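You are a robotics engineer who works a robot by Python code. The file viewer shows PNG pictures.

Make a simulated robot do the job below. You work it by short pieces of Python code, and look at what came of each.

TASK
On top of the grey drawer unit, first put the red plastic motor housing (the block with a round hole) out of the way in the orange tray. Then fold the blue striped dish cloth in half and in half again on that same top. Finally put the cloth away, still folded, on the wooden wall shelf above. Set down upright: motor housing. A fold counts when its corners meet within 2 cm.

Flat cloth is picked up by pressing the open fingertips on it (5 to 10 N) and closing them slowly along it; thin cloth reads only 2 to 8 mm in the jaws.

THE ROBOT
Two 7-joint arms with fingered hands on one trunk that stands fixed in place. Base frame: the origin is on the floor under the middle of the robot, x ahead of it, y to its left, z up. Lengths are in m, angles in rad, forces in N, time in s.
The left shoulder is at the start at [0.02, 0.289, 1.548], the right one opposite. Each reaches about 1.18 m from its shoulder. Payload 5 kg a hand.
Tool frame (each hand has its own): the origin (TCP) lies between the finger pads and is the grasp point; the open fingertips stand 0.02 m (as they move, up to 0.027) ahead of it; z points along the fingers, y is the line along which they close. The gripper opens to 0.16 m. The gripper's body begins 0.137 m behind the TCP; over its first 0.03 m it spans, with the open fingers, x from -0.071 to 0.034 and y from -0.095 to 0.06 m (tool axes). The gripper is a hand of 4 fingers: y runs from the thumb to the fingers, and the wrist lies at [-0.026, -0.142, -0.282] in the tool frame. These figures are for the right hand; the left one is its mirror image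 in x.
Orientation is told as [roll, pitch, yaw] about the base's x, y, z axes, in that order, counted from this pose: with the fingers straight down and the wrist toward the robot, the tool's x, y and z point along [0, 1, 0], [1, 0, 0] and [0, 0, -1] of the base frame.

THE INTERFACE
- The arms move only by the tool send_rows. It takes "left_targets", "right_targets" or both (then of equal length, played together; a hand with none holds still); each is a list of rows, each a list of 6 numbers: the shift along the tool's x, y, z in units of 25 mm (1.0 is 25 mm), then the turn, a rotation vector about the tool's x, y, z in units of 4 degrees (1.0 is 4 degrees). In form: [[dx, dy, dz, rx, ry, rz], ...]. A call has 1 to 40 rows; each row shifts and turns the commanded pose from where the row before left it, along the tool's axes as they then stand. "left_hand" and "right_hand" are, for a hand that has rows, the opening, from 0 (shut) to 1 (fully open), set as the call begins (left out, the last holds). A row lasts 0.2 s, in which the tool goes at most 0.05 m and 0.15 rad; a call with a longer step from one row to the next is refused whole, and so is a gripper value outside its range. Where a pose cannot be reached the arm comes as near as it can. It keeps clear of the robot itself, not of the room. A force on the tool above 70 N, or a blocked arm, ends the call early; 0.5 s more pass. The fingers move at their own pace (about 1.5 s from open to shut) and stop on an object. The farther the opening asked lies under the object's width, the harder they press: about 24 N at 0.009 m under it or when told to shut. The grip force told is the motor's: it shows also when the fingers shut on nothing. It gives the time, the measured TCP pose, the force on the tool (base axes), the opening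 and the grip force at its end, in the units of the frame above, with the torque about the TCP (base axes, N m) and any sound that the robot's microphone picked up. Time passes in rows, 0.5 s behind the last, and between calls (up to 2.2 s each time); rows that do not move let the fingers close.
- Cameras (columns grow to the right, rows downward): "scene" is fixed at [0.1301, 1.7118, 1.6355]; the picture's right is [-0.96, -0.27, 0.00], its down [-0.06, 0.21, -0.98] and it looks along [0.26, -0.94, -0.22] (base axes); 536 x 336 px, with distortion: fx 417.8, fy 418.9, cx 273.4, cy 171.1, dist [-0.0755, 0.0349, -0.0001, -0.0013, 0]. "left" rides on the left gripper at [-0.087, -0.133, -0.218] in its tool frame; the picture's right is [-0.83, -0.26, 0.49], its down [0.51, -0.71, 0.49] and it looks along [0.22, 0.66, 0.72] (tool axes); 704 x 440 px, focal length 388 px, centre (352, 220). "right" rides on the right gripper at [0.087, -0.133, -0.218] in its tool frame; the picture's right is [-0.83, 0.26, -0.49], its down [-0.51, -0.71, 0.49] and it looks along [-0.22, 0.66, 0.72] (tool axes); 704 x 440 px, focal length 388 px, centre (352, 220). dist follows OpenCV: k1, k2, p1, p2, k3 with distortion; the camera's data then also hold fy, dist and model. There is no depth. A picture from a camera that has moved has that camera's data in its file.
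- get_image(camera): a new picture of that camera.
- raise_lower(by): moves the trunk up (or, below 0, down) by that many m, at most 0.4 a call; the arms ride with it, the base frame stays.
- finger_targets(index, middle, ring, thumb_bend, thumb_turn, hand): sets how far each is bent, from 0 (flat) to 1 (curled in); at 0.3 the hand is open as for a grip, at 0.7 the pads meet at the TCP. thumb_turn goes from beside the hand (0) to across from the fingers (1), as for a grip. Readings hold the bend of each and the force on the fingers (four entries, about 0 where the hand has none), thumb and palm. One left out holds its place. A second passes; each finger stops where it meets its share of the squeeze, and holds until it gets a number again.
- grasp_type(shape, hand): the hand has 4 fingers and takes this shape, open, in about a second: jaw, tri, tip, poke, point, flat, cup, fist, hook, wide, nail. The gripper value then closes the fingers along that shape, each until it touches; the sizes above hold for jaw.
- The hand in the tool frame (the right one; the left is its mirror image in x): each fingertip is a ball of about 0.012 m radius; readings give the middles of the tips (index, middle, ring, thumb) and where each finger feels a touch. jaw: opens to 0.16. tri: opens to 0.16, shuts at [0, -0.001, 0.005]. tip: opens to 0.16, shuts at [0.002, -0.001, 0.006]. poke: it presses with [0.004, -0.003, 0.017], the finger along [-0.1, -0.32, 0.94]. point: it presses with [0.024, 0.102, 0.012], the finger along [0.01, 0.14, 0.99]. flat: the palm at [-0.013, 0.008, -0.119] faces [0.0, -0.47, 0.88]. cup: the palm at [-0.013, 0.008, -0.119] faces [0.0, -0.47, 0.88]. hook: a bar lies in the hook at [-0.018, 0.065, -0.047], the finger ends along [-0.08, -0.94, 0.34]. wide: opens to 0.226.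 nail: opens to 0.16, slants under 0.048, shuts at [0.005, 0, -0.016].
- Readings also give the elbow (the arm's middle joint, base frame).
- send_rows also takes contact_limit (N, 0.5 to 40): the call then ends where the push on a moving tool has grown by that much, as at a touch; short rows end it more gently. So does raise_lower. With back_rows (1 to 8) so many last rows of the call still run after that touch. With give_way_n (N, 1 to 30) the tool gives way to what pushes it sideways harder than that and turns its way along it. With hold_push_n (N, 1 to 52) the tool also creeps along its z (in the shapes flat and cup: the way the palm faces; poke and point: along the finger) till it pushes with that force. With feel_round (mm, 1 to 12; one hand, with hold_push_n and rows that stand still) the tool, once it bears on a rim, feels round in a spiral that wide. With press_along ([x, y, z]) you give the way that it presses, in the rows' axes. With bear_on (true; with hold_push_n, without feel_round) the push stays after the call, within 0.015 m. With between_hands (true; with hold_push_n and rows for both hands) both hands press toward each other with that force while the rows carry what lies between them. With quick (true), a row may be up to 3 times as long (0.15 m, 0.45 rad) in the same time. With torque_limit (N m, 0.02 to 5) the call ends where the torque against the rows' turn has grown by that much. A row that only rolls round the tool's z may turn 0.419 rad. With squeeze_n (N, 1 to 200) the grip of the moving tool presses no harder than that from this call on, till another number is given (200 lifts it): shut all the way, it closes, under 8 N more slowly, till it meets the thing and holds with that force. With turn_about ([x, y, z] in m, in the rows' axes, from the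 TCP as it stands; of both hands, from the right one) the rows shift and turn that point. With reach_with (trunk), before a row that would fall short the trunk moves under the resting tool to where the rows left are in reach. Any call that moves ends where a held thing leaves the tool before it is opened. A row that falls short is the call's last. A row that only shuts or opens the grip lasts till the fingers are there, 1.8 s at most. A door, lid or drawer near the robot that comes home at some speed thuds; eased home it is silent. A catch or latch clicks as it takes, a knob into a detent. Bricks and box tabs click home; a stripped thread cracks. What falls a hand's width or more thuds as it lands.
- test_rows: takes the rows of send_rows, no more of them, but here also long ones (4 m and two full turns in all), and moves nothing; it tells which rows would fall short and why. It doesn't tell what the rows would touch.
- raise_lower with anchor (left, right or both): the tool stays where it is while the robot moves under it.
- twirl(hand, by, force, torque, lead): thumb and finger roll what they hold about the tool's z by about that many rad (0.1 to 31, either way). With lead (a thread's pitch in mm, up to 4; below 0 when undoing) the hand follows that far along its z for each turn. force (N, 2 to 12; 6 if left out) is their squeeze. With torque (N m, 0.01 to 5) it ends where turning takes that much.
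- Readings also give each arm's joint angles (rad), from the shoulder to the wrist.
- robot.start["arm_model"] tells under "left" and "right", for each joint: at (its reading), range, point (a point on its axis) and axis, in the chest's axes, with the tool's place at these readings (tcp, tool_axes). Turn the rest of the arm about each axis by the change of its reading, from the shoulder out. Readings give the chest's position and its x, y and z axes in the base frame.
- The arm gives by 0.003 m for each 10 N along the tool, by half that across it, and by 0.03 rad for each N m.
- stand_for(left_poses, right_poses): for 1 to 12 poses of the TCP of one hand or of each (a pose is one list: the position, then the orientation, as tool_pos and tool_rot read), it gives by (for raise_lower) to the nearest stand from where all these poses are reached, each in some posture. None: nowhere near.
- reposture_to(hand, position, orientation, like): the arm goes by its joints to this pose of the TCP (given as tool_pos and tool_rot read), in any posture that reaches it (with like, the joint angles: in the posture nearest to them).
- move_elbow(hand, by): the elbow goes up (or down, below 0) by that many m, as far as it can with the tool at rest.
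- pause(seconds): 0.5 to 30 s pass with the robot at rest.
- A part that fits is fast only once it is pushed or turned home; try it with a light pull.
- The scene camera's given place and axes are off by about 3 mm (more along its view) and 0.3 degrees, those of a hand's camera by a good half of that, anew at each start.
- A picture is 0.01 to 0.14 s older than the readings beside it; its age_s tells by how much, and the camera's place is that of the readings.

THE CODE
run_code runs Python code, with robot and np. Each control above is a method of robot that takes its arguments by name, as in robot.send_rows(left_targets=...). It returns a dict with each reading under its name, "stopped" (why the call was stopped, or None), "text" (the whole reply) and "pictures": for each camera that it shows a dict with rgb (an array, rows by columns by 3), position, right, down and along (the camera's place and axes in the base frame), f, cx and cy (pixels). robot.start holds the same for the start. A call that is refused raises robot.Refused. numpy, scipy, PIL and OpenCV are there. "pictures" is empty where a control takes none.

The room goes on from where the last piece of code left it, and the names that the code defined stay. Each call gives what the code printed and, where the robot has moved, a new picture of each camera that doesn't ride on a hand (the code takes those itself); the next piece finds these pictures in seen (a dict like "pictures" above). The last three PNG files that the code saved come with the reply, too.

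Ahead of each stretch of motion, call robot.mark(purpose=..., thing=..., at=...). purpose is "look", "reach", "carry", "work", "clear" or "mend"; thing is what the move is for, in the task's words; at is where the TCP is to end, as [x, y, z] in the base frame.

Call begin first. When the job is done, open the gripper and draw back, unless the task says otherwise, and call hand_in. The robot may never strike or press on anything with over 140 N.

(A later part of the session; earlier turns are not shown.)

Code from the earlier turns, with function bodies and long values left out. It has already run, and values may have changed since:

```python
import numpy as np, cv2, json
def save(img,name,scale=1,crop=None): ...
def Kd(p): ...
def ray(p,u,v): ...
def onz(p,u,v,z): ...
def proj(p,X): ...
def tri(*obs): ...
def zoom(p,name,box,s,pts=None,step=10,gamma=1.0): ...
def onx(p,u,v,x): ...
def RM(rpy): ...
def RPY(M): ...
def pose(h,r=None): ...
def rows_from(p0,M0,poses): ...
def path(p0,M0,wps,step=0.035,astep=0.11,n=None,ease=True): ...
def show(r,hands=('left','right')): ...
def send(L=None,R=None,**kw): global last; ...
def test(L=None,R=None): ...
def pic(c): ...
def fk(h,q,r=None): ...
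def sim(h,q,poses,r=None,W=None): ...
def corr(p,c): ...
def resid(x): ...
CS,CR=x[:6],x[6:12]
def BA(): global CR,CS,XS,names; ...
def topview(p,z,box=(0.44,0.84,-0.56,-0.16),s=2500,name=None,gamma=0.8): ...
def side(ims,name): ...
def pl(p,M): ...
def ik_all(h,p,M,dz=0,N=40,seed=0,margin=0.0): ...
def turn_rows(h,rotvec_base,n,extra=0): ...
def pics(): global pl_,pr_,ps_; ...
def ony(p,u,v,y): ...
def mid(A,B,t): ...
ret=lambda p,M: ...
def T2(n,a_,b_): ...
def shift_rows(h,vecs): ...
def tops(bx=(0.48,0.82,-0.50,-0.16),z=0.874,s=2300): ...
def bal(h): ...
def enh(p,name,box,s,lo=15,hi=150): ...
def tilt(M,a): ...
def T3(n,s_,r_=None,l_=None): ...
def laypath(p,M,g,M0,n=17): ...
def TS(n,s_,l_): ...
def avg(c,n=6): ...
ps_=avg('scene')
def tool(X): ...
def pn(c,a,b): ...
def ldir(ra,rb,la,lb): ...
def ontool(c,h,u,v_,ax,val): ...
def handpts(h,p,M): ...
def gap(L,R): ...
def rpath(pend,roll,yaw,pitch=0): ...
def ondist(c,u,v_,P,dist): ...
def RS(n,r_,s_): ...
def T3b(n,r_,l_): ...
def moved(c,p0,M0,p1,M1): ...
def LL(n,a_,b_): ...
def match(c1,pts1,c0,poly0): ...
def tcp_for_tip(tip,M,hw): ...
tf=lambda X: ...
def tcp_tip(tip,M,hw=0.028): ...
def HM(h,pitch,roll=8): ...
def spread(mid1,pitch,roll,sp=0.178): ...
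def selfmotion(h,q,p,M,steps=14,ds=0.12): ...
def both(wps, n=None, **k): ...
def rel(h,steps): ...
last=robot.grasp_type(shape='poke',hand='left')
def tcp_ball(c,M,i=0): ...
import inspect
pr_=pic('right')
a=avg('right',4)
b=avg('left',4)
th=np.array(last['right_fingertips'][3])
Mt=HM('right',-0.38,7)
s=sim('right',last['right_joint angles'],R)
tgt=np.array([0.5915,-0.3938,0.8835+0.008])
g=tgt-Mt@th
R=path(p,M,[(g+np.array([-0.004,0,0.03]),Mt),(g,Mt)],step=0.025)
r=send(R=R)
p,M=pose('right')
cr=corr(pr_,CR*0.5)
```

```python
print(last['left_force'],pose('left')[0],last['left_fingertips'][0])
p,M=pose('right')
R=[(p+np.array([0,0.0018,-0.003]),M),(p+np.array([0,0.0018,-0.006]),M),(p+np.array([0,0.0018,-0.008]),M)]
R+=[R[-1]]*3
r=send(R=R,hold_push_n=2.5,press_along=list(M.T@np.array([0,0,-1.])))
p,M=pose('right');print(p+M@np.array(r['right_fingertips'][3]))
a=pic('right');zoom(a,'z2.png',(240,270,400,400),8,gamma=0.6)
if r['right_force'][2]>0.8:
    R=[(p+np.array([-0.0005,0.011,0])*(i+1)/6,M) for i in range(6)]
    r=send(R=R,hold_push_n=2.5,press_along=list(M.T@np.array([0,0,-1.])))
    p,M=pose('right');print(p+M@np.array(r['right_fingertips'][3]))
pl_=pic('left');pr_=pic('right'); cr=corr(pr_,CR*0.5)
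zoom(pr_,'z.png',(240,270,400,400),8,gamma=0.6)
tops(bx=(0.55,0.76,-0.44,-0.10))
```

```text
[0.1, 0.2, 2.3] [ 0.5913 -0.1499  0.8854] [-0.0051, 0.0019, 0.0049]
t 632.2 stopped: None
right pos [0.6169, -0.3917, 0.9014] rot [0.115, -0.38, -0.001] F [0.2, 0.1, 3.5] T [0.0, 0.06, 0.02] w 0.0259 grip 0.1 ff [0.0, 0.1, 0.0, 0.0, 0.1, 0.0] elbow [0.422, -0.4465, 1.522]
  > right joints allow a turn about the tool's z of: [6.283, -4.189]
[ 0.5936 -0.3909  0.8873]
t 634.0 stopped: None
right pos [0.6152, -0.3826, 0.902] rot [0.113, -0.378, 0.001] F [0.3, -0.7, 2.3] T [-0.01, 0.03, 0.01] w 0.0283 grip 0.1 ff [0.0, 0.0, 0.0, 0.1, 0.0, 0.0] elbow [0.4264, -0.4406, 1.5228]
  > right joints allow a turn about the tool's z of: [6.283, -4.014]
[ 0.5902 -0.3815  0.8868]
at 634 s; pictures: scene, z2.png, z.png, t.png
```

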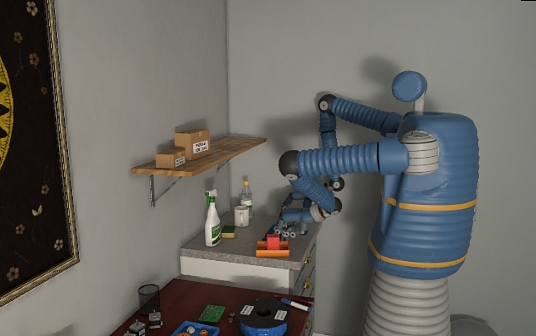

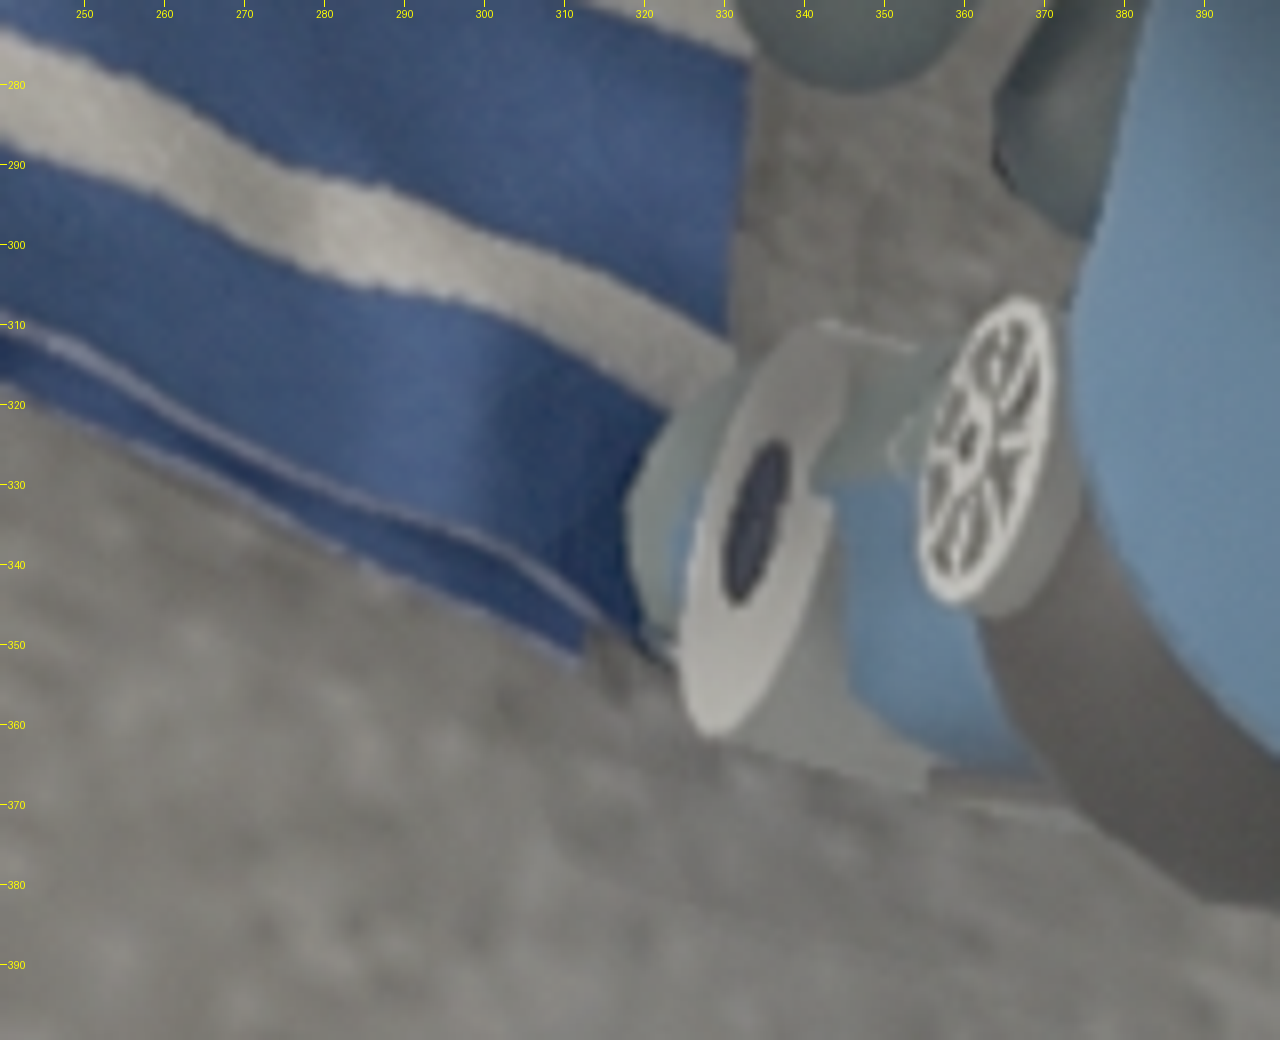

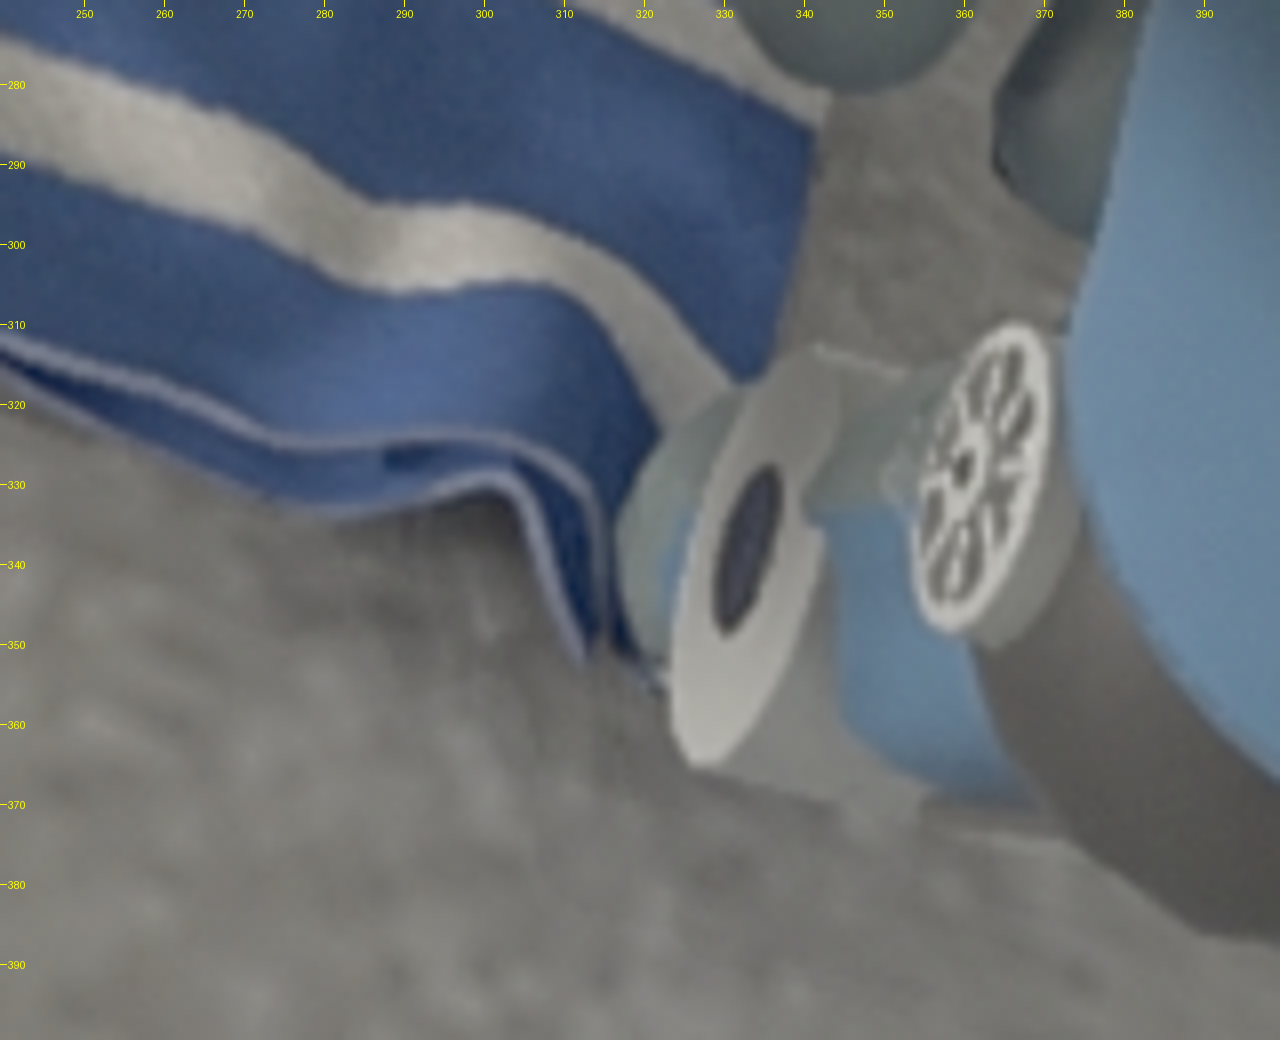

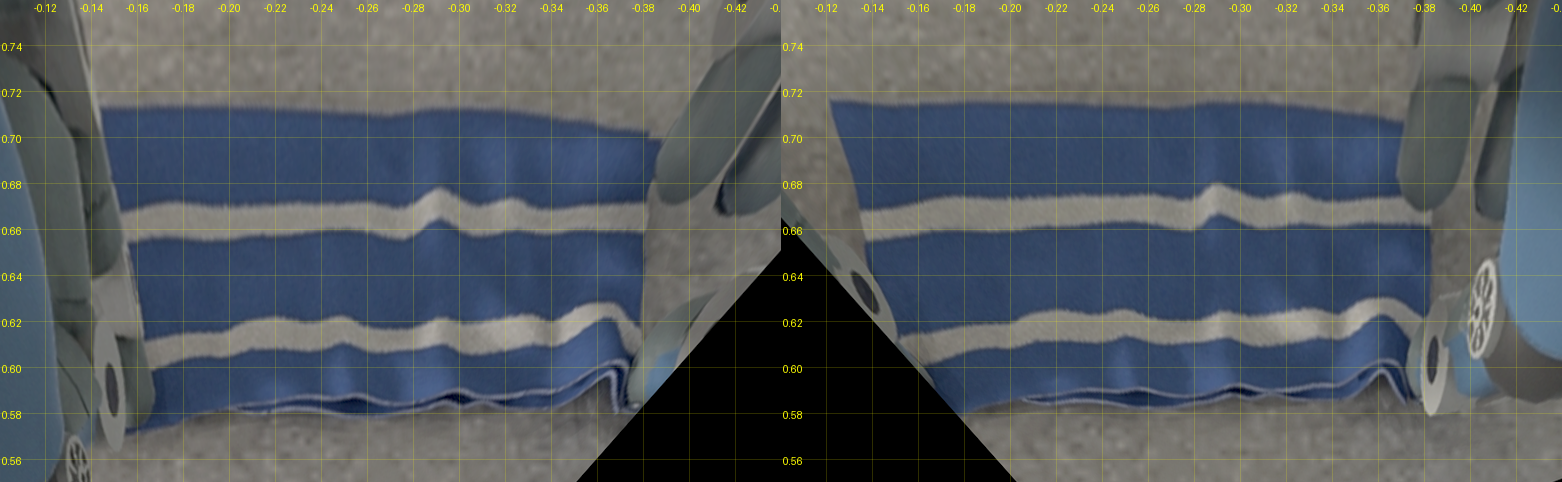

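```python
def campose(h,p,M,base):
    p0,M0=pose(h)
    q=dict(base)
    q['position']=p+M@M0.T@(np.array(base['position'])-p0)
    for k in('right','down','along'): q[k]=M@M0.T@np.array(base[k])
    return q
pts={'C1':(0.585,-0.145,0.875),'FL':(0.715,-0.125,0.875),'C4':(0.587,-0.395,0.875),'FR':(0.705,-0.385,0.875),'apex':(0.65,-0.26,1.03),'hb':(0.59,-0.26,0.90),'layN':(0.56,-0.34,0.875),'layF':(0.73,-0.22,0.875)}
for P,rpy in (((0.47,-0.13,1.02),(-0.16,-0.42,0)),((0.48,-0.12,1.0),(-0.16,-0.42,-0.15)),((0.47,-0.08,0.99),(-0.12,-0.42,-0.2)),((0.46,-0.10,0.97),(-0.1,-0.45,-0.1))):
    c=campose('left',np.array(P),RM(rpy),pl_)
    print(P,rpy,c['position'],{k:np.round(proj(c,np.array(v))).astype(int).tolist() for k,v in pts.items()})
print(last['left_joint angles'],last['right_joint angles'])
print([(j['range']) for j in robot.start['arm_model']['right']['joints']] if 'joints' in robot.start['arm_model']['right'] else robot.start['arm_model']['right'])
```

```text
(0.47, -0.13, 1.02) (-0.16, -0.42, 0) [ 0.2559 -0.1816  1.1744] {'C1': [[410, 329]], 'FL': [[376, 272]], 'C4': [[631, 232]], 'FR': [[557, 195]], 'apex': [[443, 143]], 'hb': [[501, 266]], 'layN': [[597, 268]], 'layF': [[436, 239]]}
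(0.48, -0.12, 1.0) (-0.16, -0.42, -0.15) [ 0.2606 -0.139   1.1544] {'C1': [[400, 323]], 'FL': [[355, 274]], 'C4': [[600, 209]], 'FR': [[524, 184]], 'apex': [[419, 131]], 'hb': [[485, 250]], 'layN': [[576, 243]], 'layF': [[412, 236]]}
(0.47, -0.08, 0.99) (-0.12, -0.42, -0.2) [ 0.249  -0.0971  1.1424] {'C1': [[425, 291]], 'FL': [[373, 252]], 'C4': [[614, 171]], 'FR': [[534, 157]], 'apex': [[435, 102]], 'hb': [[504, 215]], 'layN': [[593, 204]], 'layF': [[426, 213]]}
(0.46, -0.1, 0.97) (-0.1, -0.45, -0.1) [ 0.2374 -0.1432  1.1148] {'C1': [[414, 282]], 'FL': [[374, 241]], 'C4': [[626, 163]], 'FR': [[548, 147]], 'apex': [[431, 89]], 'hb': [[500, 207]], 'layN': [[597, 197]], 'layF': [[431, 203]]}
[1.468, -0.08, 0.909, 1.803, 0.323, 1.527, -0.777] [1.943, 0.332, -0.168, 2.126, -0.45, 1.234, 0.056]
{'at': [2.97422, 0.23422, -0.26564, 1.73765, 0.07261, -0.56095, -0.41207], 'range': [[-1.15192, 2.96706], [-0.40143, 2.56563], [-2.56563, 2.56563], [0.03491, 2.51327], [-2.86234, 2.86234], [-2.00713, 2.00713], [-3.00197, 3.00197]], 'point': [[0.0086, -0.2052, 0.0014], [0.0086, -0.2861, 0.0016], [0.0294, -0.3169, 0.1305], [0.1105, -0.3979, 0.4238], [0.2407, -0.4355, 0.4065], [0.4945, -0.4956, 0.3027], [0.5282, -0.4957, 0.2592]], 'axis': [[0.0, -1.0, 0.0019], [0.9872, -0.0003, -0.1593], [0.1549, -0.2303, 0.9607], [0.2949, 0.9389, 0.1775], [0.9041, -0.2141, -0.3699], [-0.3166, -0.9169, -0.2431], [0.6128, -0.002, -0.7903]], 'slides': [False, False, False, False, False, False, False], 'tcp': [0.6408, -0.4699, 0.0227], 'tool_axes': [[0.0, 1.0, -0.0025], [0.9999, 0.0, 0.0138], [0.0138, -0.0025, -0.9999]]}
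at 634 s; pictures: none, as the robot has not moved
```

```python
pL,ML=pose('left');pR,MR=pose('right')
ML1=RM((-0.14,-0.42,-0.1))
Lp=path(pL,ML,[(pL+[0,0,0.012],ML),(pL+[-0.02,0.005,0.06],ML),((0.48,-0.09,1.0),ML1)],step=0.025)
Mq=RM((0,0,-np.pi/2))
print(Mq)
Rp=path(pR,MR,[(pR+[0,0,0.02],MR),((0.63,-0.33,0.98),RM((0.05,-0.2,-0.6))),((0.655,-0.26,0.96),Mq),((0.655,-0.26,0.896),Mq)])
print(len(Lp),len(Rp))
test(L=Lp);test(R=Rp)
for (q,e),(p,M) in list(zip(sim('right',last['right_joint angles'],Rp),Rp))[::2]: print(p,q,e,'wrist',p+M@np.array([-0.026,-0.142,-0.282]))
print(sim('left',last['left_joint angles'],Lp)[-1])
print(gap([Lp[-1]]*len(Rp),Rp))
```

```text
[[ 1.  0.  0.]
 [ 0. -1.  0.]
 [ 0.  0. -1.]]
10 20
every row is in reach
left fingertips at the last pose, as now bent (base frame): [[0.471, -0.096, 0.995], [0.449, -0.061, 1.061], [0.443, -0.03, 1.068], [0.448, -0.088, 1.057]]
every row is in reach
right fingertips at the last pose, as now bent (base frame): [[0.666, -0.285, 0.889], [0.637, -0.285, 0.889], [0.608, -0.286, 0.894], [0.656, -0.23, 0.89]]
[ 0.6152 -0.3826  0.9152] [ 1.9688  0.3291 -0.1738  2.1189 -0.4555  1.1989  0.0714] [ 0.4199 -0.4406  1.5327] wrist [ 0.381  -0.4405  1.1204]
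[ 0.6167 -0.377   0.9455] [ 2.0655  0.2709 -0.1287  2.2026 -0.2254  1.1316  0.0645] [ 0.4128 -0.4144  1.5746] wrist [ 0.3862 -0.3996  1.1616]
[ 0.6219 -0.3579  0.9682] [ 2.1445  0.1533 -0.0318  2.2387  0.1384  1.0287  0.0559] [ 0.4082 -0.3599  1.6116] wrist [ 0.4053 -0.3352  1.1982]
[ 0.6282 -0.336   0.9792] [2.1949 0.0102 0.053  2.1992 0.5283 0.8919 0.0249] [ 0.4014 -0.2932  1.6342] wrist [ 0.4349 -0.2718  1.2219]
[ 0.6338 -0.3185  0.9797] [ 2.2126 -0.1079  0.0958  2.1151  0.8984  0.7666 -0.0375] [ 0.3948 -0.2391  1.6393] wrist [ 0.4671 -0.2232  1.2317]
[ 0.6406 -0.2991  0.9781] [ 2.2145 -0.1988  0.1173  2.0038  1.3086  0.6806 -0.1864] [ 0.389  -0.1982  1.6361] wrist [ 0.5034 -0.1813  1.2382]
[ 0.6473 -0.2805  0.9746] [ 2.1883 -0.2026  0.1667  1.8711  1.6907  0.7343 -0.3886] [ 0.3943 -0.1949  1.6261] wrist [ 0.5439 -0.147   1.2427]
[ 0.6526 -0.2663  0.969 ] [ 2.1358 -0.1579  0.2298  1.7304  1.934   0.872  -0.4921] [ 0.4083 -0.2124  1.6083] wrist [ 0.5857 -0.1244  1.2443]
[ 0.655  -0.26    0.9609] [ 2.0747 -0.1156  0.2694  1.5959  2.1034  0.9998 -0.522 ] [ 0.4225 -0.2298  1.5857] wrist [ 0.6256 -0.1177  1.2424]
[ 0.655  -0.26    0.9104] [ 1.9764 -0.1317  0.2452  1.5348  2.0924  0.9743 -0.4861] [ 0.438  -0.2234  1.5446] wrist [ 0.629  -0.118   1.1924]
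(array([ 1.6262,  0.0396,  0.9335,  2.2837,  0.2911,  1.7318, -0.7215]), array([0.4668, 0.2777, 1.4057]))
[0.2, 0.196, 0.169, 0.136, 0.106, 0.084, 0.07, 0.068, 0.08, 0.093, 0.094, 0.094, 0.093, 0.083, 0.073, 0.07, 0.073, 0.076, 0.064, 0.063]
at 634 s; pictures: scene
```

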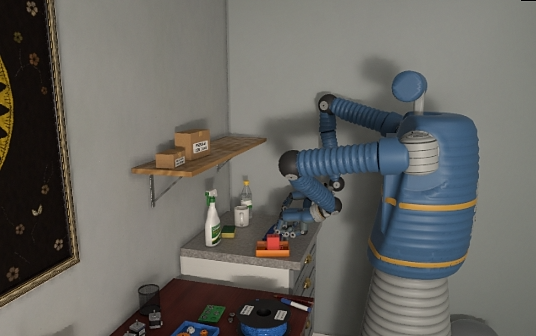

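```python
ML1=RM((-0.14,-0.42,-0.15))
Lp=path(pL,ML,[(pL+[0,0,0.012],ML),(pL+[-0.025,0.008,0.065],ML),((0.46,-0.065,1.0),ML1)],step=0.025,n=14)
R1=[(pR+np.array([0.001,-0.0125,-0.0003])*s,MR) for s in (0.15,0.4,0.65,0.88,1.0,1.0)]
R2=path(*R1[-1],[(R1[-1][0]+[0,0,0.012],MR),((0.585,-0.39,0.98),MR)],step=0.02,n=8)
Rp=R1+R2
test(L=Lp,R=Rp)
robot.mark(purpose='clear',thing='blue striped dish cloth',at=[0.585,-0.39,0.98])
r=send(L=Lp,R=Rp)
pics(); cr=corr(pr_,CR*0.5);cs=corr(ps_,CS)
tops(bx=(0.55,0.76,-0.44,-0.10))
```

```text
left hand would fall short: row 13, 14 (row 13: the arm would meet the robot's body; short by 0.011 m and 0.017 rad; the last pose is in reach with the trunk moved by 0.05 m; with reach_with the robot looks for a place from which the rows are in reach)
left fingertips at the last pose, as now bent (base frame): [[0.451, -0.071, 0.995], [0.43, -0.034, 1.061], [0.426, -0.003, 1.068], [0.428, -0.061, 1.057]]
right fingertips at the last pose, as now bent (base frame): [[0.611, -0.379, 0.984], [0.612, -0.408, 0.981], [0.613, -0.437, 0.983], [0.56, -0.389, 0.963]]
t 637.2 stopped: None
left pos [0.474, -0.0794, 0.9976] rot [-0.141, -0.413, -0.132] F [0.0, -0.4, -0.3] T [0.0, -0.01, -0.02] w 0.0001 grip 0.0 ff [0.1, 0.1, 0.0, 0.0, 0.0, 0.0] elbow [0.4674, 0.2885, 1.4094]
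right pos [0.5891, -0.3917, 0.9749] rot [0.113, -0.38, -0.001] F [0.0, -0.2, 0.5] T [0.02, 0.02, 0.0] w 0.0256 grip 0.1 ff [0.0, 0.0, 0.1, 0.1, 0.0, 0.0] elbow [0.3933, -0.4477, 1.5957]
  > left hand out of reach, approached as far as the arm can: row 13 (row 13: the arm would meet the robot's body; short by 0.011 m and 0.017 rad)
  > left joints allow a turn about the tool's z of: [5.585, 0.0]
  > right joints allow a turn about the tool's z of: [6.283, -4.189]
at 637 s; pictures: scene, l.png, r.png, t.png
```

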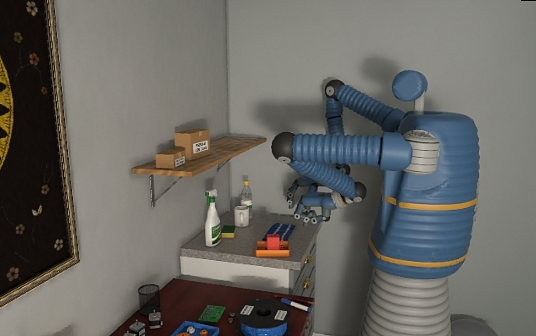

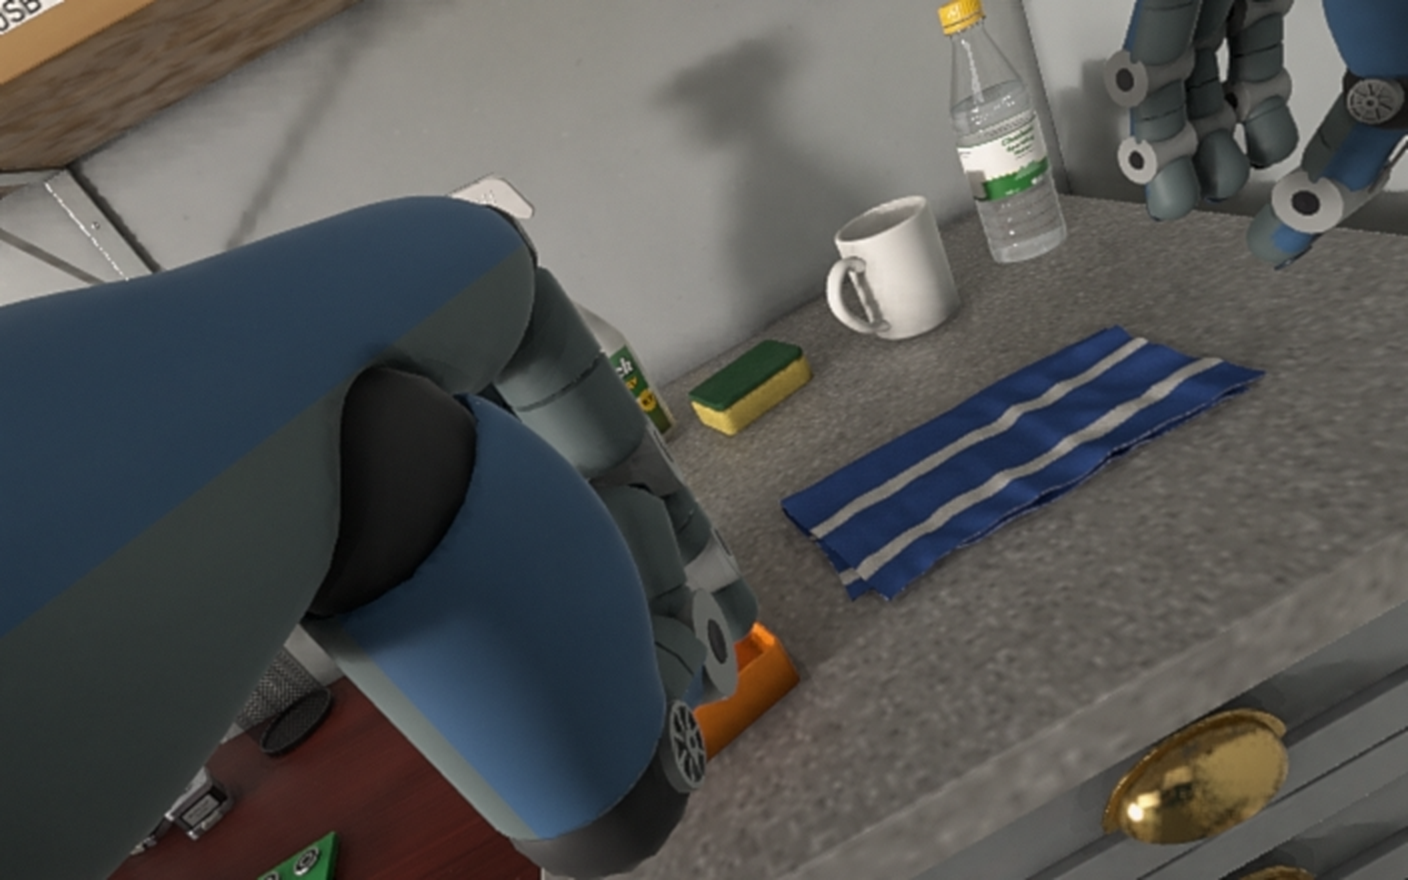

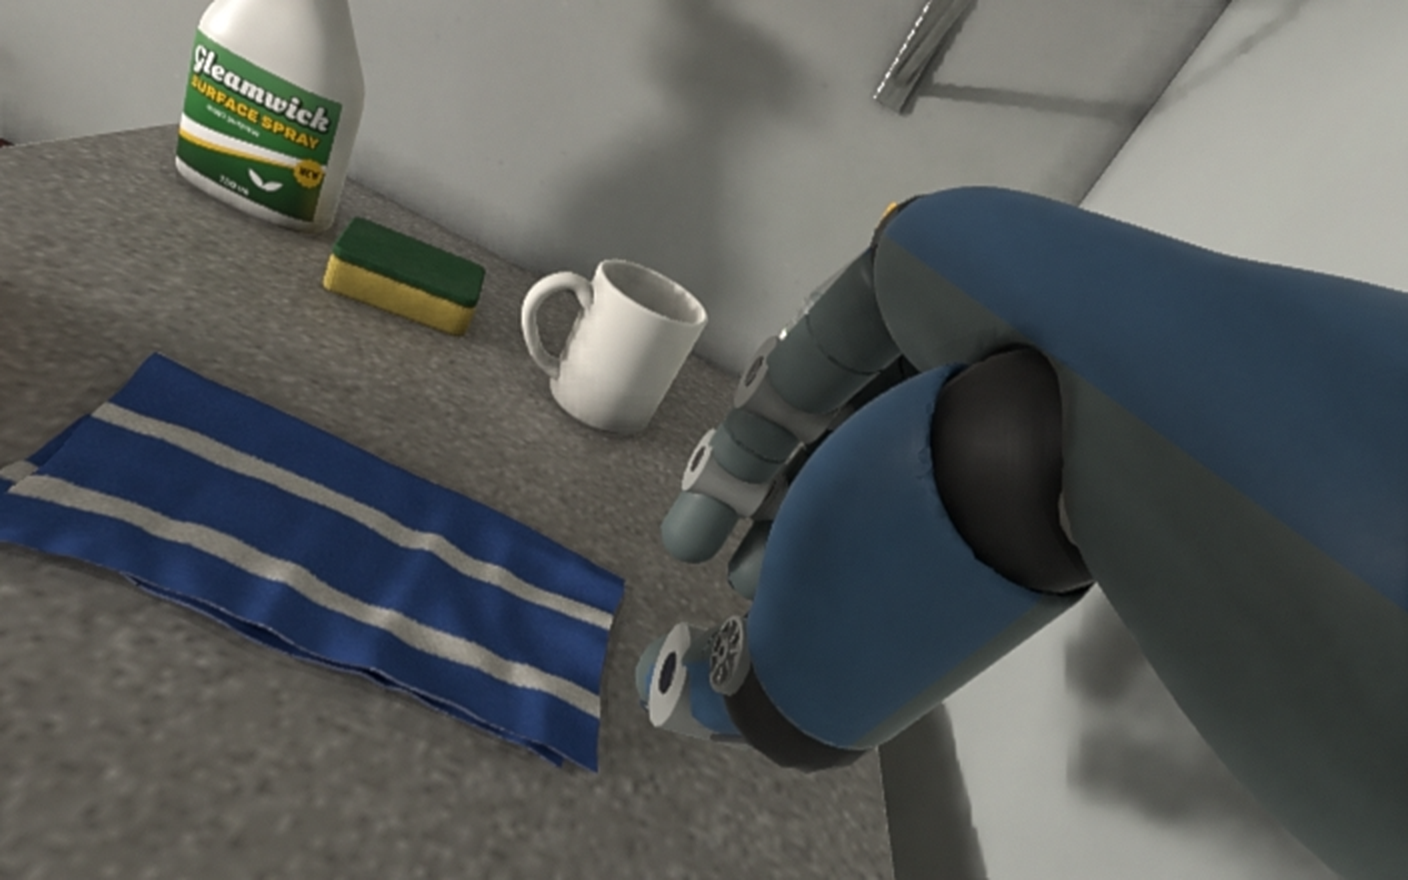

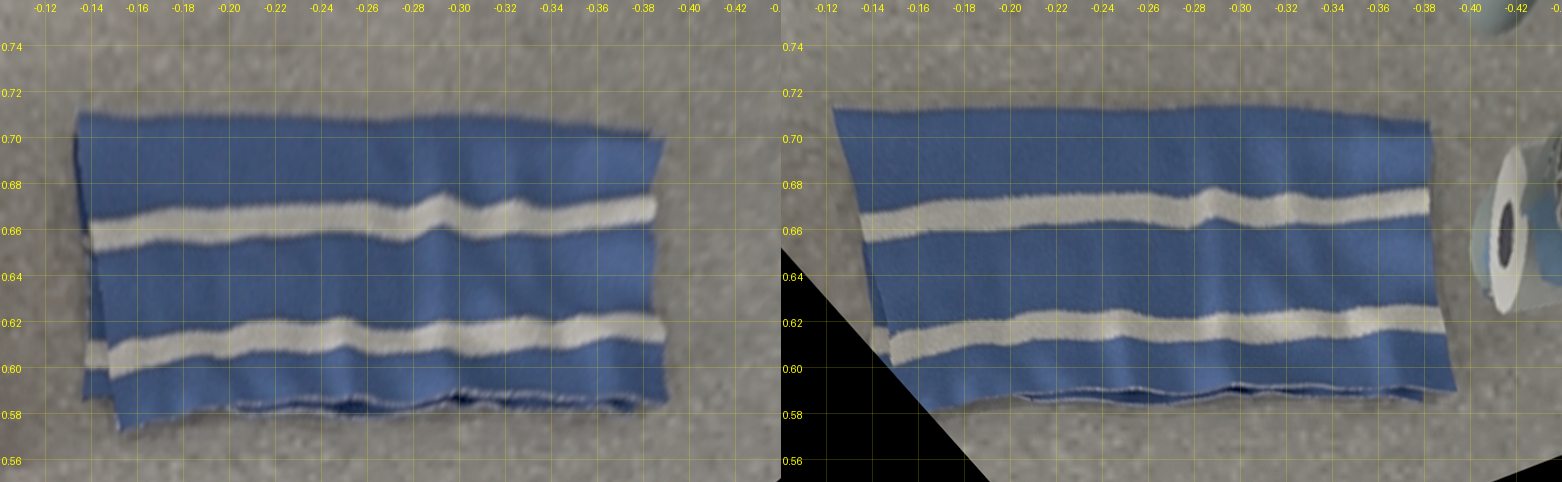

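```python
b=avg('left',5);a=avg('right',5);cr=corr(a,CR*0.5)
zoom(b,'z.png',(380,220,500,315),11,gamma=0.6)
zoom(b,'z2.png',(520,150,645,245),11,gamma=0.6)
s_=avg('scene',6);cs=corr(s_,CS)
zoom(s_,'z3.png',(250,210,320,260),18,gamma=0.7)
```

```text
at 637 s; pictures: z.png, z2.png, z3.png
```

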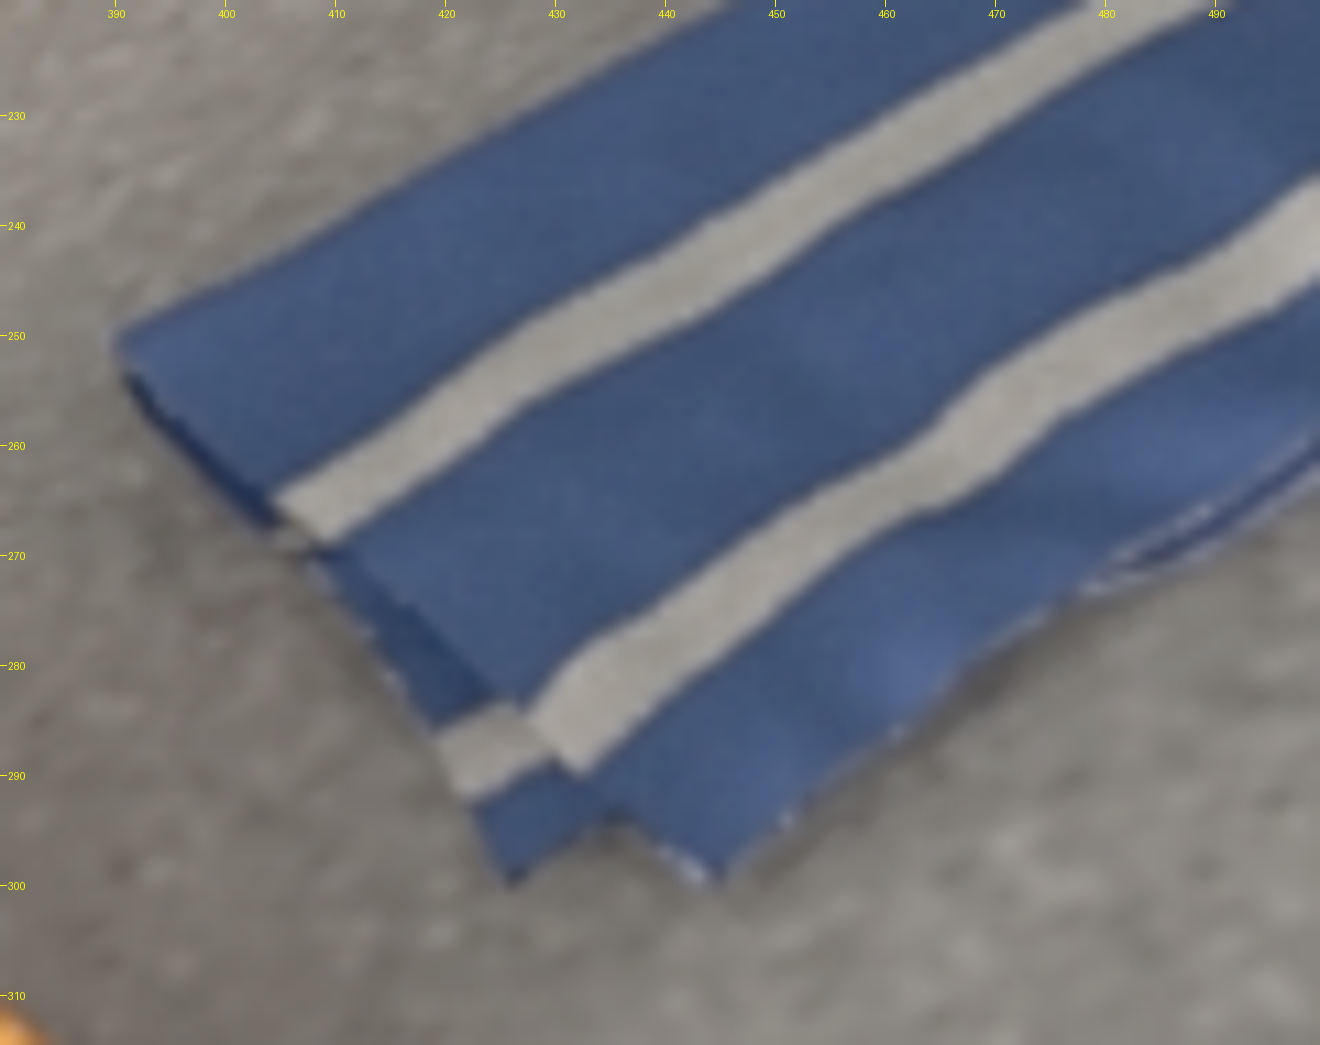

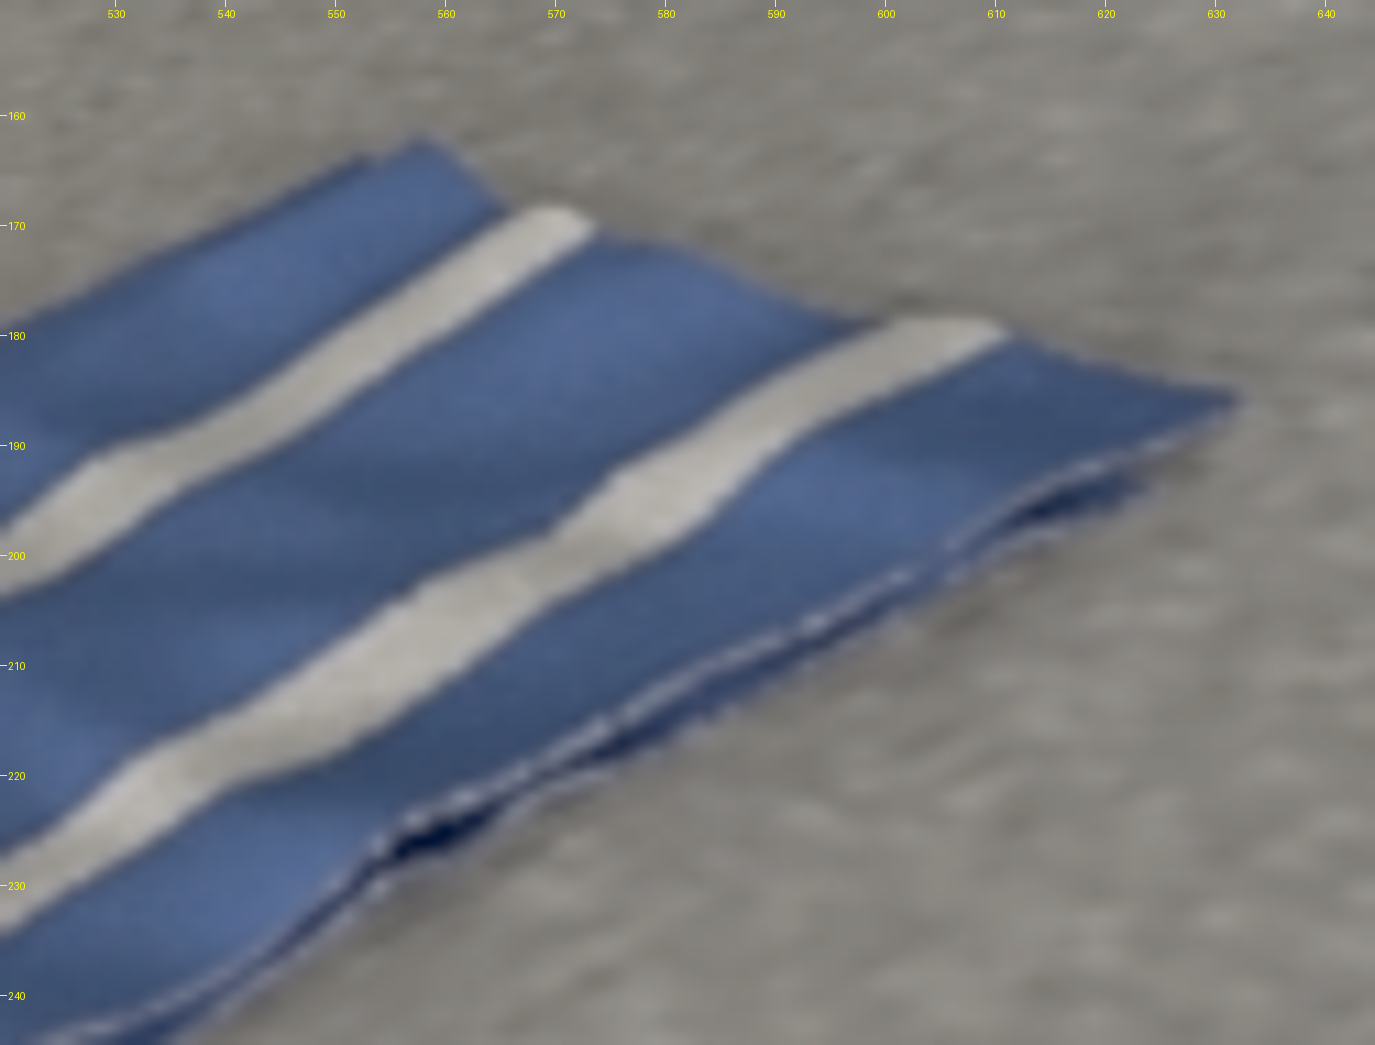

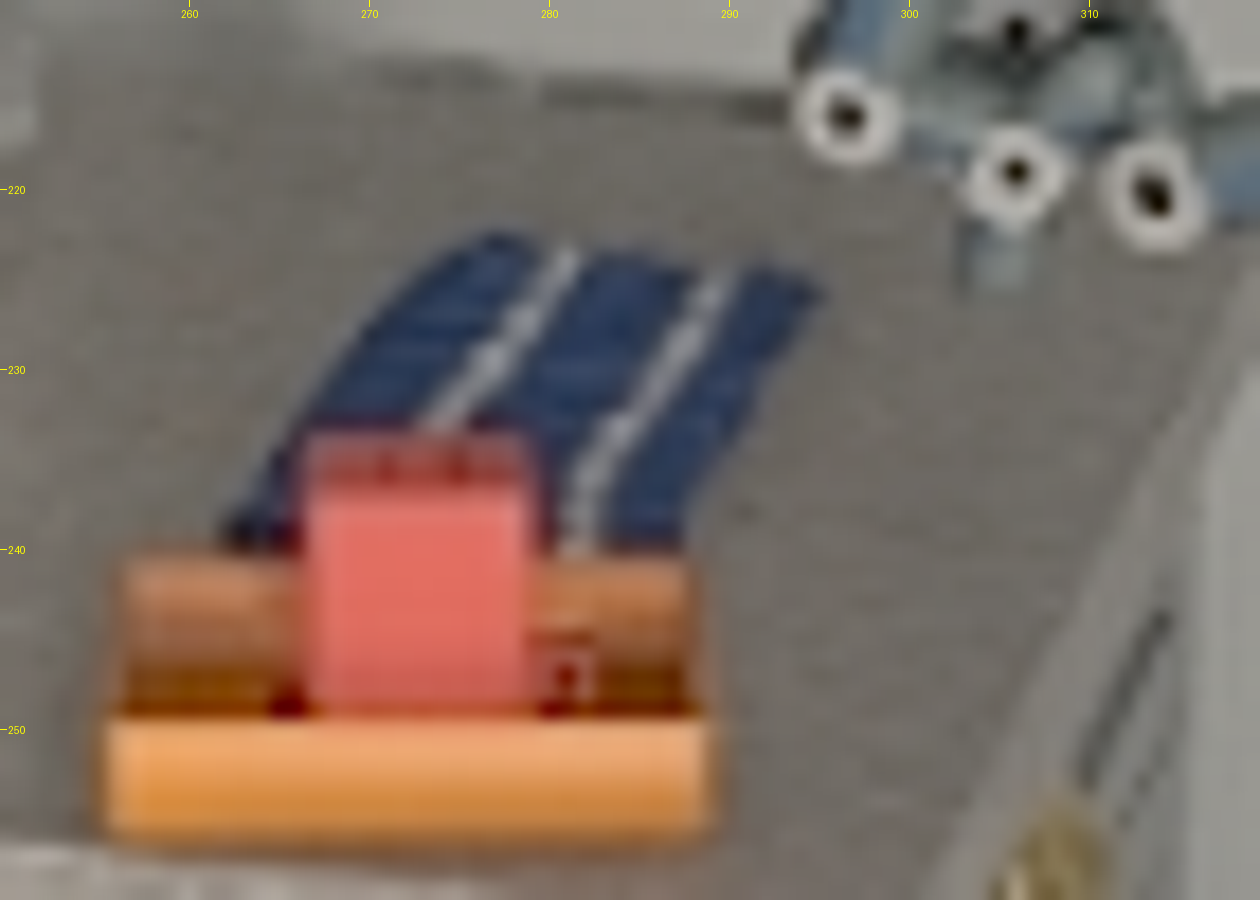

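```python
pl_=b
zoom(a,'z.png',(0,165,130,300),9,gamma=0.6)
zoom(a,'z2.png',(230,275,330,395),9,gamma=0.6)
for n,uv in (('C1',(444.5,300)),('C2',(426,300.5)),('C4',(632.5,185.7)),('C3',(624,194))):
    print(n,[onz(b,*uv,z) for z in (0.8725,0.876)])
```

```text
C1 [array([ 0.5734, -0.1522,  0.8725]), array([ 0.5695, -0.1517,  0.876 ])]
C2 [array([ 0.5868, -0.1359,  0.8725]), array([ 0.5827, -0.1355,  0.876 ])]
C4 [array([ 0.5868, -0.392 ,  0.8725]), array([ 0.5827, -0.3884,  0.876 ])]
C3 [array([ 0.5818, -0.3766,  0.8725]), array([ 0.5777, -0.3732,  0.876 ])]
at 637 s; pictures: z.png, z2.png
```

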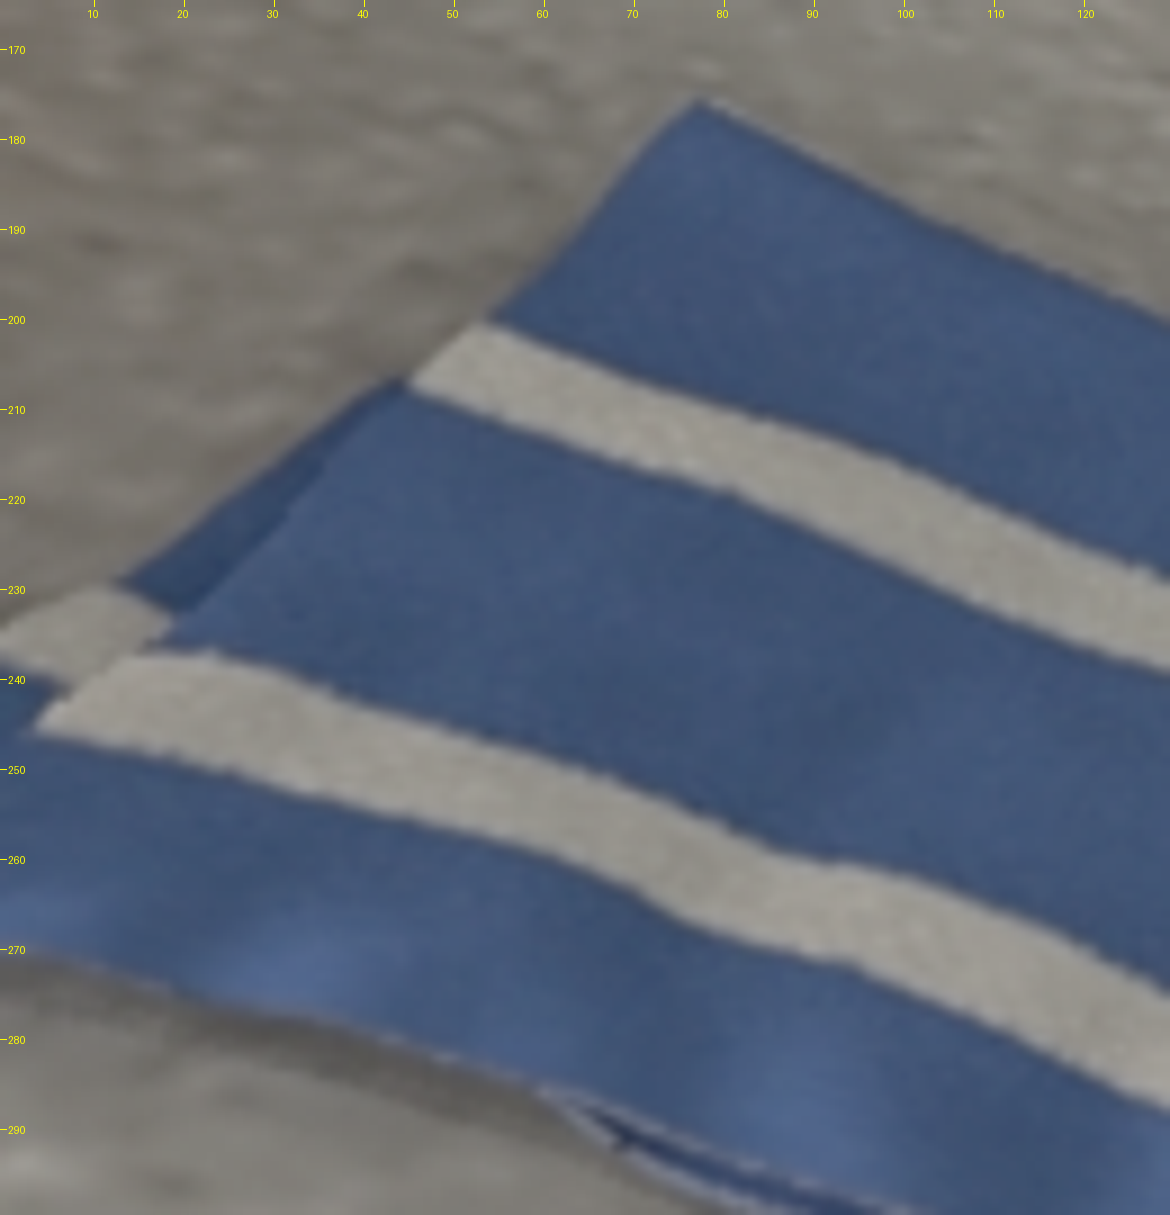

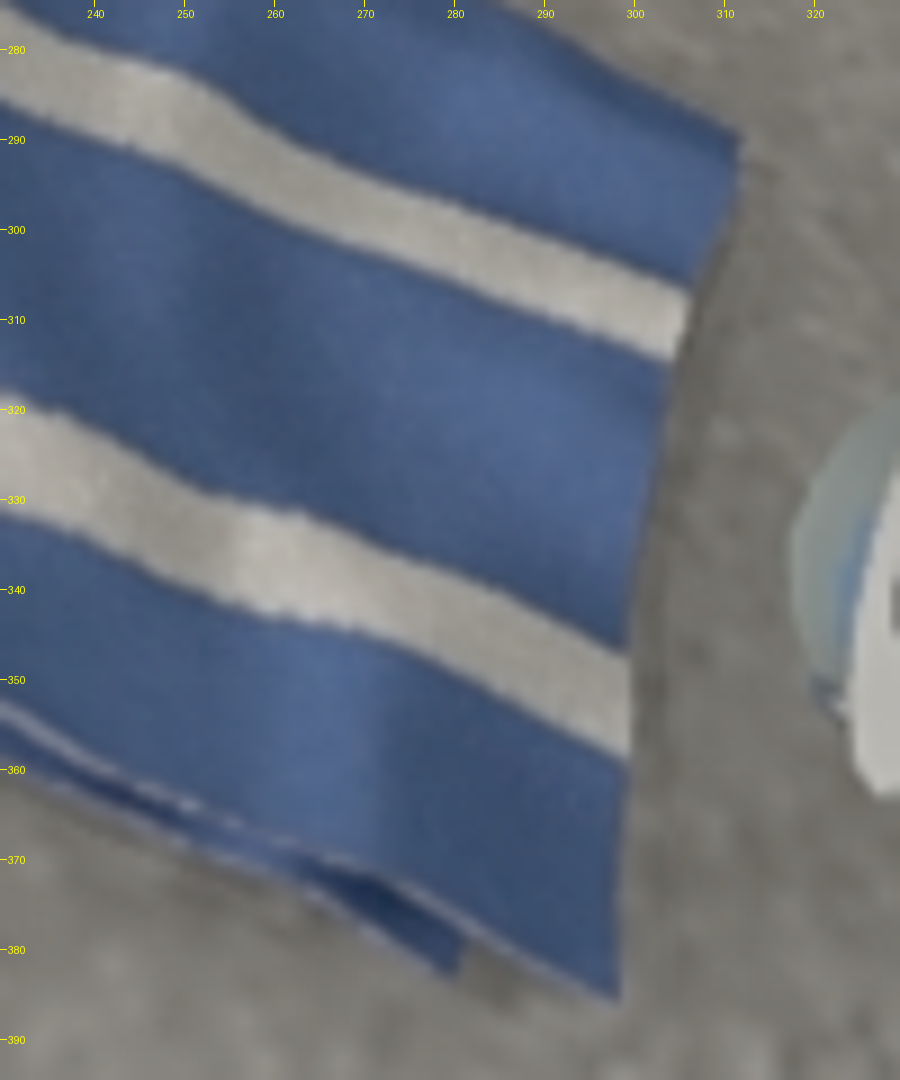

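```python
T2('C4',(298.3,385.8),(632.5,185.7));T2('C3',(280,383.3),(624,194))
T2('FR',(312,289),(557.5,162));T2('FL',(77.5,175.3),(389.5,250.7))
T2('s1 near R',(299.3,359),(611,180));T2('s2 near R',(304.3,314.7),(573.7,170.5));T2('s2 far R',(306.5,307),(567,168.3))
T2('s1 near L',(3.3,246),(432.3,290.3));T2('s1 far L',(13,237.5),(427,285));T2('s2 near L',(45,207.3),(409.3,269));T2('s2 far L',(53,200.3),(404,264.7))
T2('lower s1 far L',(11,229.5),(419,286.3))
```

```text
C4 [ 0.5923 -0.3955  0.8692] [0.0011, 0.0011]
C3 [ 0.5881 -0.3806  0.8685] [0.0012, 0.0012]
FR [ 0.6906 -0.3804  0.8837] [0.0034, 0.0034]
FL [ 0.6975 -0.132   0.884 ] [0.002, 0.002]
s1 near R [ 0.6141 -0.3894  0.8733] [0.0013, 0.0013]
s2 near R [ 0.6628 -0.3817  0.8763] [0.0013, 0.0013]
s2 far R [ 0.6743 -0.3816  0.8763] [0.0012, 0.0012]
s1 near L [ 0.6013 -0.1481  0.8706] [0.0017, 0.0017]
s1 far L [ 0.6113 -0.1467  0.8722] [0.0013, 0.0013]
s2 near L [ 0.6496 -0.1402  0.8766] [0.0018, 0.0018]
s2 far L [ 0.6613 -0.1379  0.8773] [0.0013, 0.0013]
lower s1 far L [ 0.619  -0.1385  0.8704] [0.0016, 0.0016]
at 637 s; pictures: none, as the robot has not moved
```

```python
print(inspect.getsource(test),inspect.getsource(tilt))
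pR,MR=pose('right')
Mq=tilt(RM((0,0,-np.pi/2)),-0.003)
G=np.array([0.658,-0.2575,0.896])
Rp=path(pR,MR,[((0.645,-0.35,0.975),RM((0.05,-0.2,-0.55))),((0.66,-0.275,0.955),RM((0,-0.02,-1.42))),(G+[0,0,0.016],Mq)],astep=0.12)
t_=robot.test_rows(right_targets=rows_from(pR,MR,Rp));print(t_['text'][:400])
print(len(Rp),gap([pose('left')]*len(Rp),Rp))
if 'every row is in reach' in t_['text']:
    robot.mark(purpose='reach',thing='blue striped dish cloth',at=list(G))
    r=send(R=Rp,right_hand=0.39)
    print(r['right_fingertips'])
    pics(); cr=corr(pr_,CR*0.5);cs=corr(ps_,CS)
```

```text
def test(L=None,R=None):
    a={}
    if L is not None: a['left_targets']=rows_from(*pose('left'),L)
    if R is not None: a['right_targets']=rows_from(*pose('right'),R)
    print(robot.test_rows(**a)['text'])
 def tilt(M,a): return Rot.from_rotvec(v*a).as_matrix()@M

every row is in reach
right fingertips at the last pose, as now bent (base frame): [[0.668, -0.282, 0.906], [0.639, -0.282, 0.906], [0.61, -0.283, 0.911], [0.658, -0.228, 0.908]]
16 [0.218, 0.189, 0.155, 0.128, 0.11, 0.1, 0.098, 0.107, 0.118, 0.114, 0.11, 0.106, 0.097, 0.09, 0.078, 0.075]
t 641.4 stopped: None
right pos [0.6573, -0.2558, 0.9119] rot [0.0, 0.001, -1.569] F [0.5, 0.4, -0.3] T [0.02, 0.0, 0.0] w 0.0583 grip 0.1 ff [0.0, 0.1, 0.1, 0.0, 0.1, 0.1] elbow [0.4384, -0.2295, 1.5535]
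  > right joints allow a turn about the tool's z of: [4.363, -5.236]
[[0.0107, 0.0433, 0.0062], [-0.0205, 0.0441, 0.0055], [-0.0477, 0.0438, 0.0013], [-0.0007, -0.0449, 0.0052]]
at 641 s; pictures: scene, l.png, r.png
```

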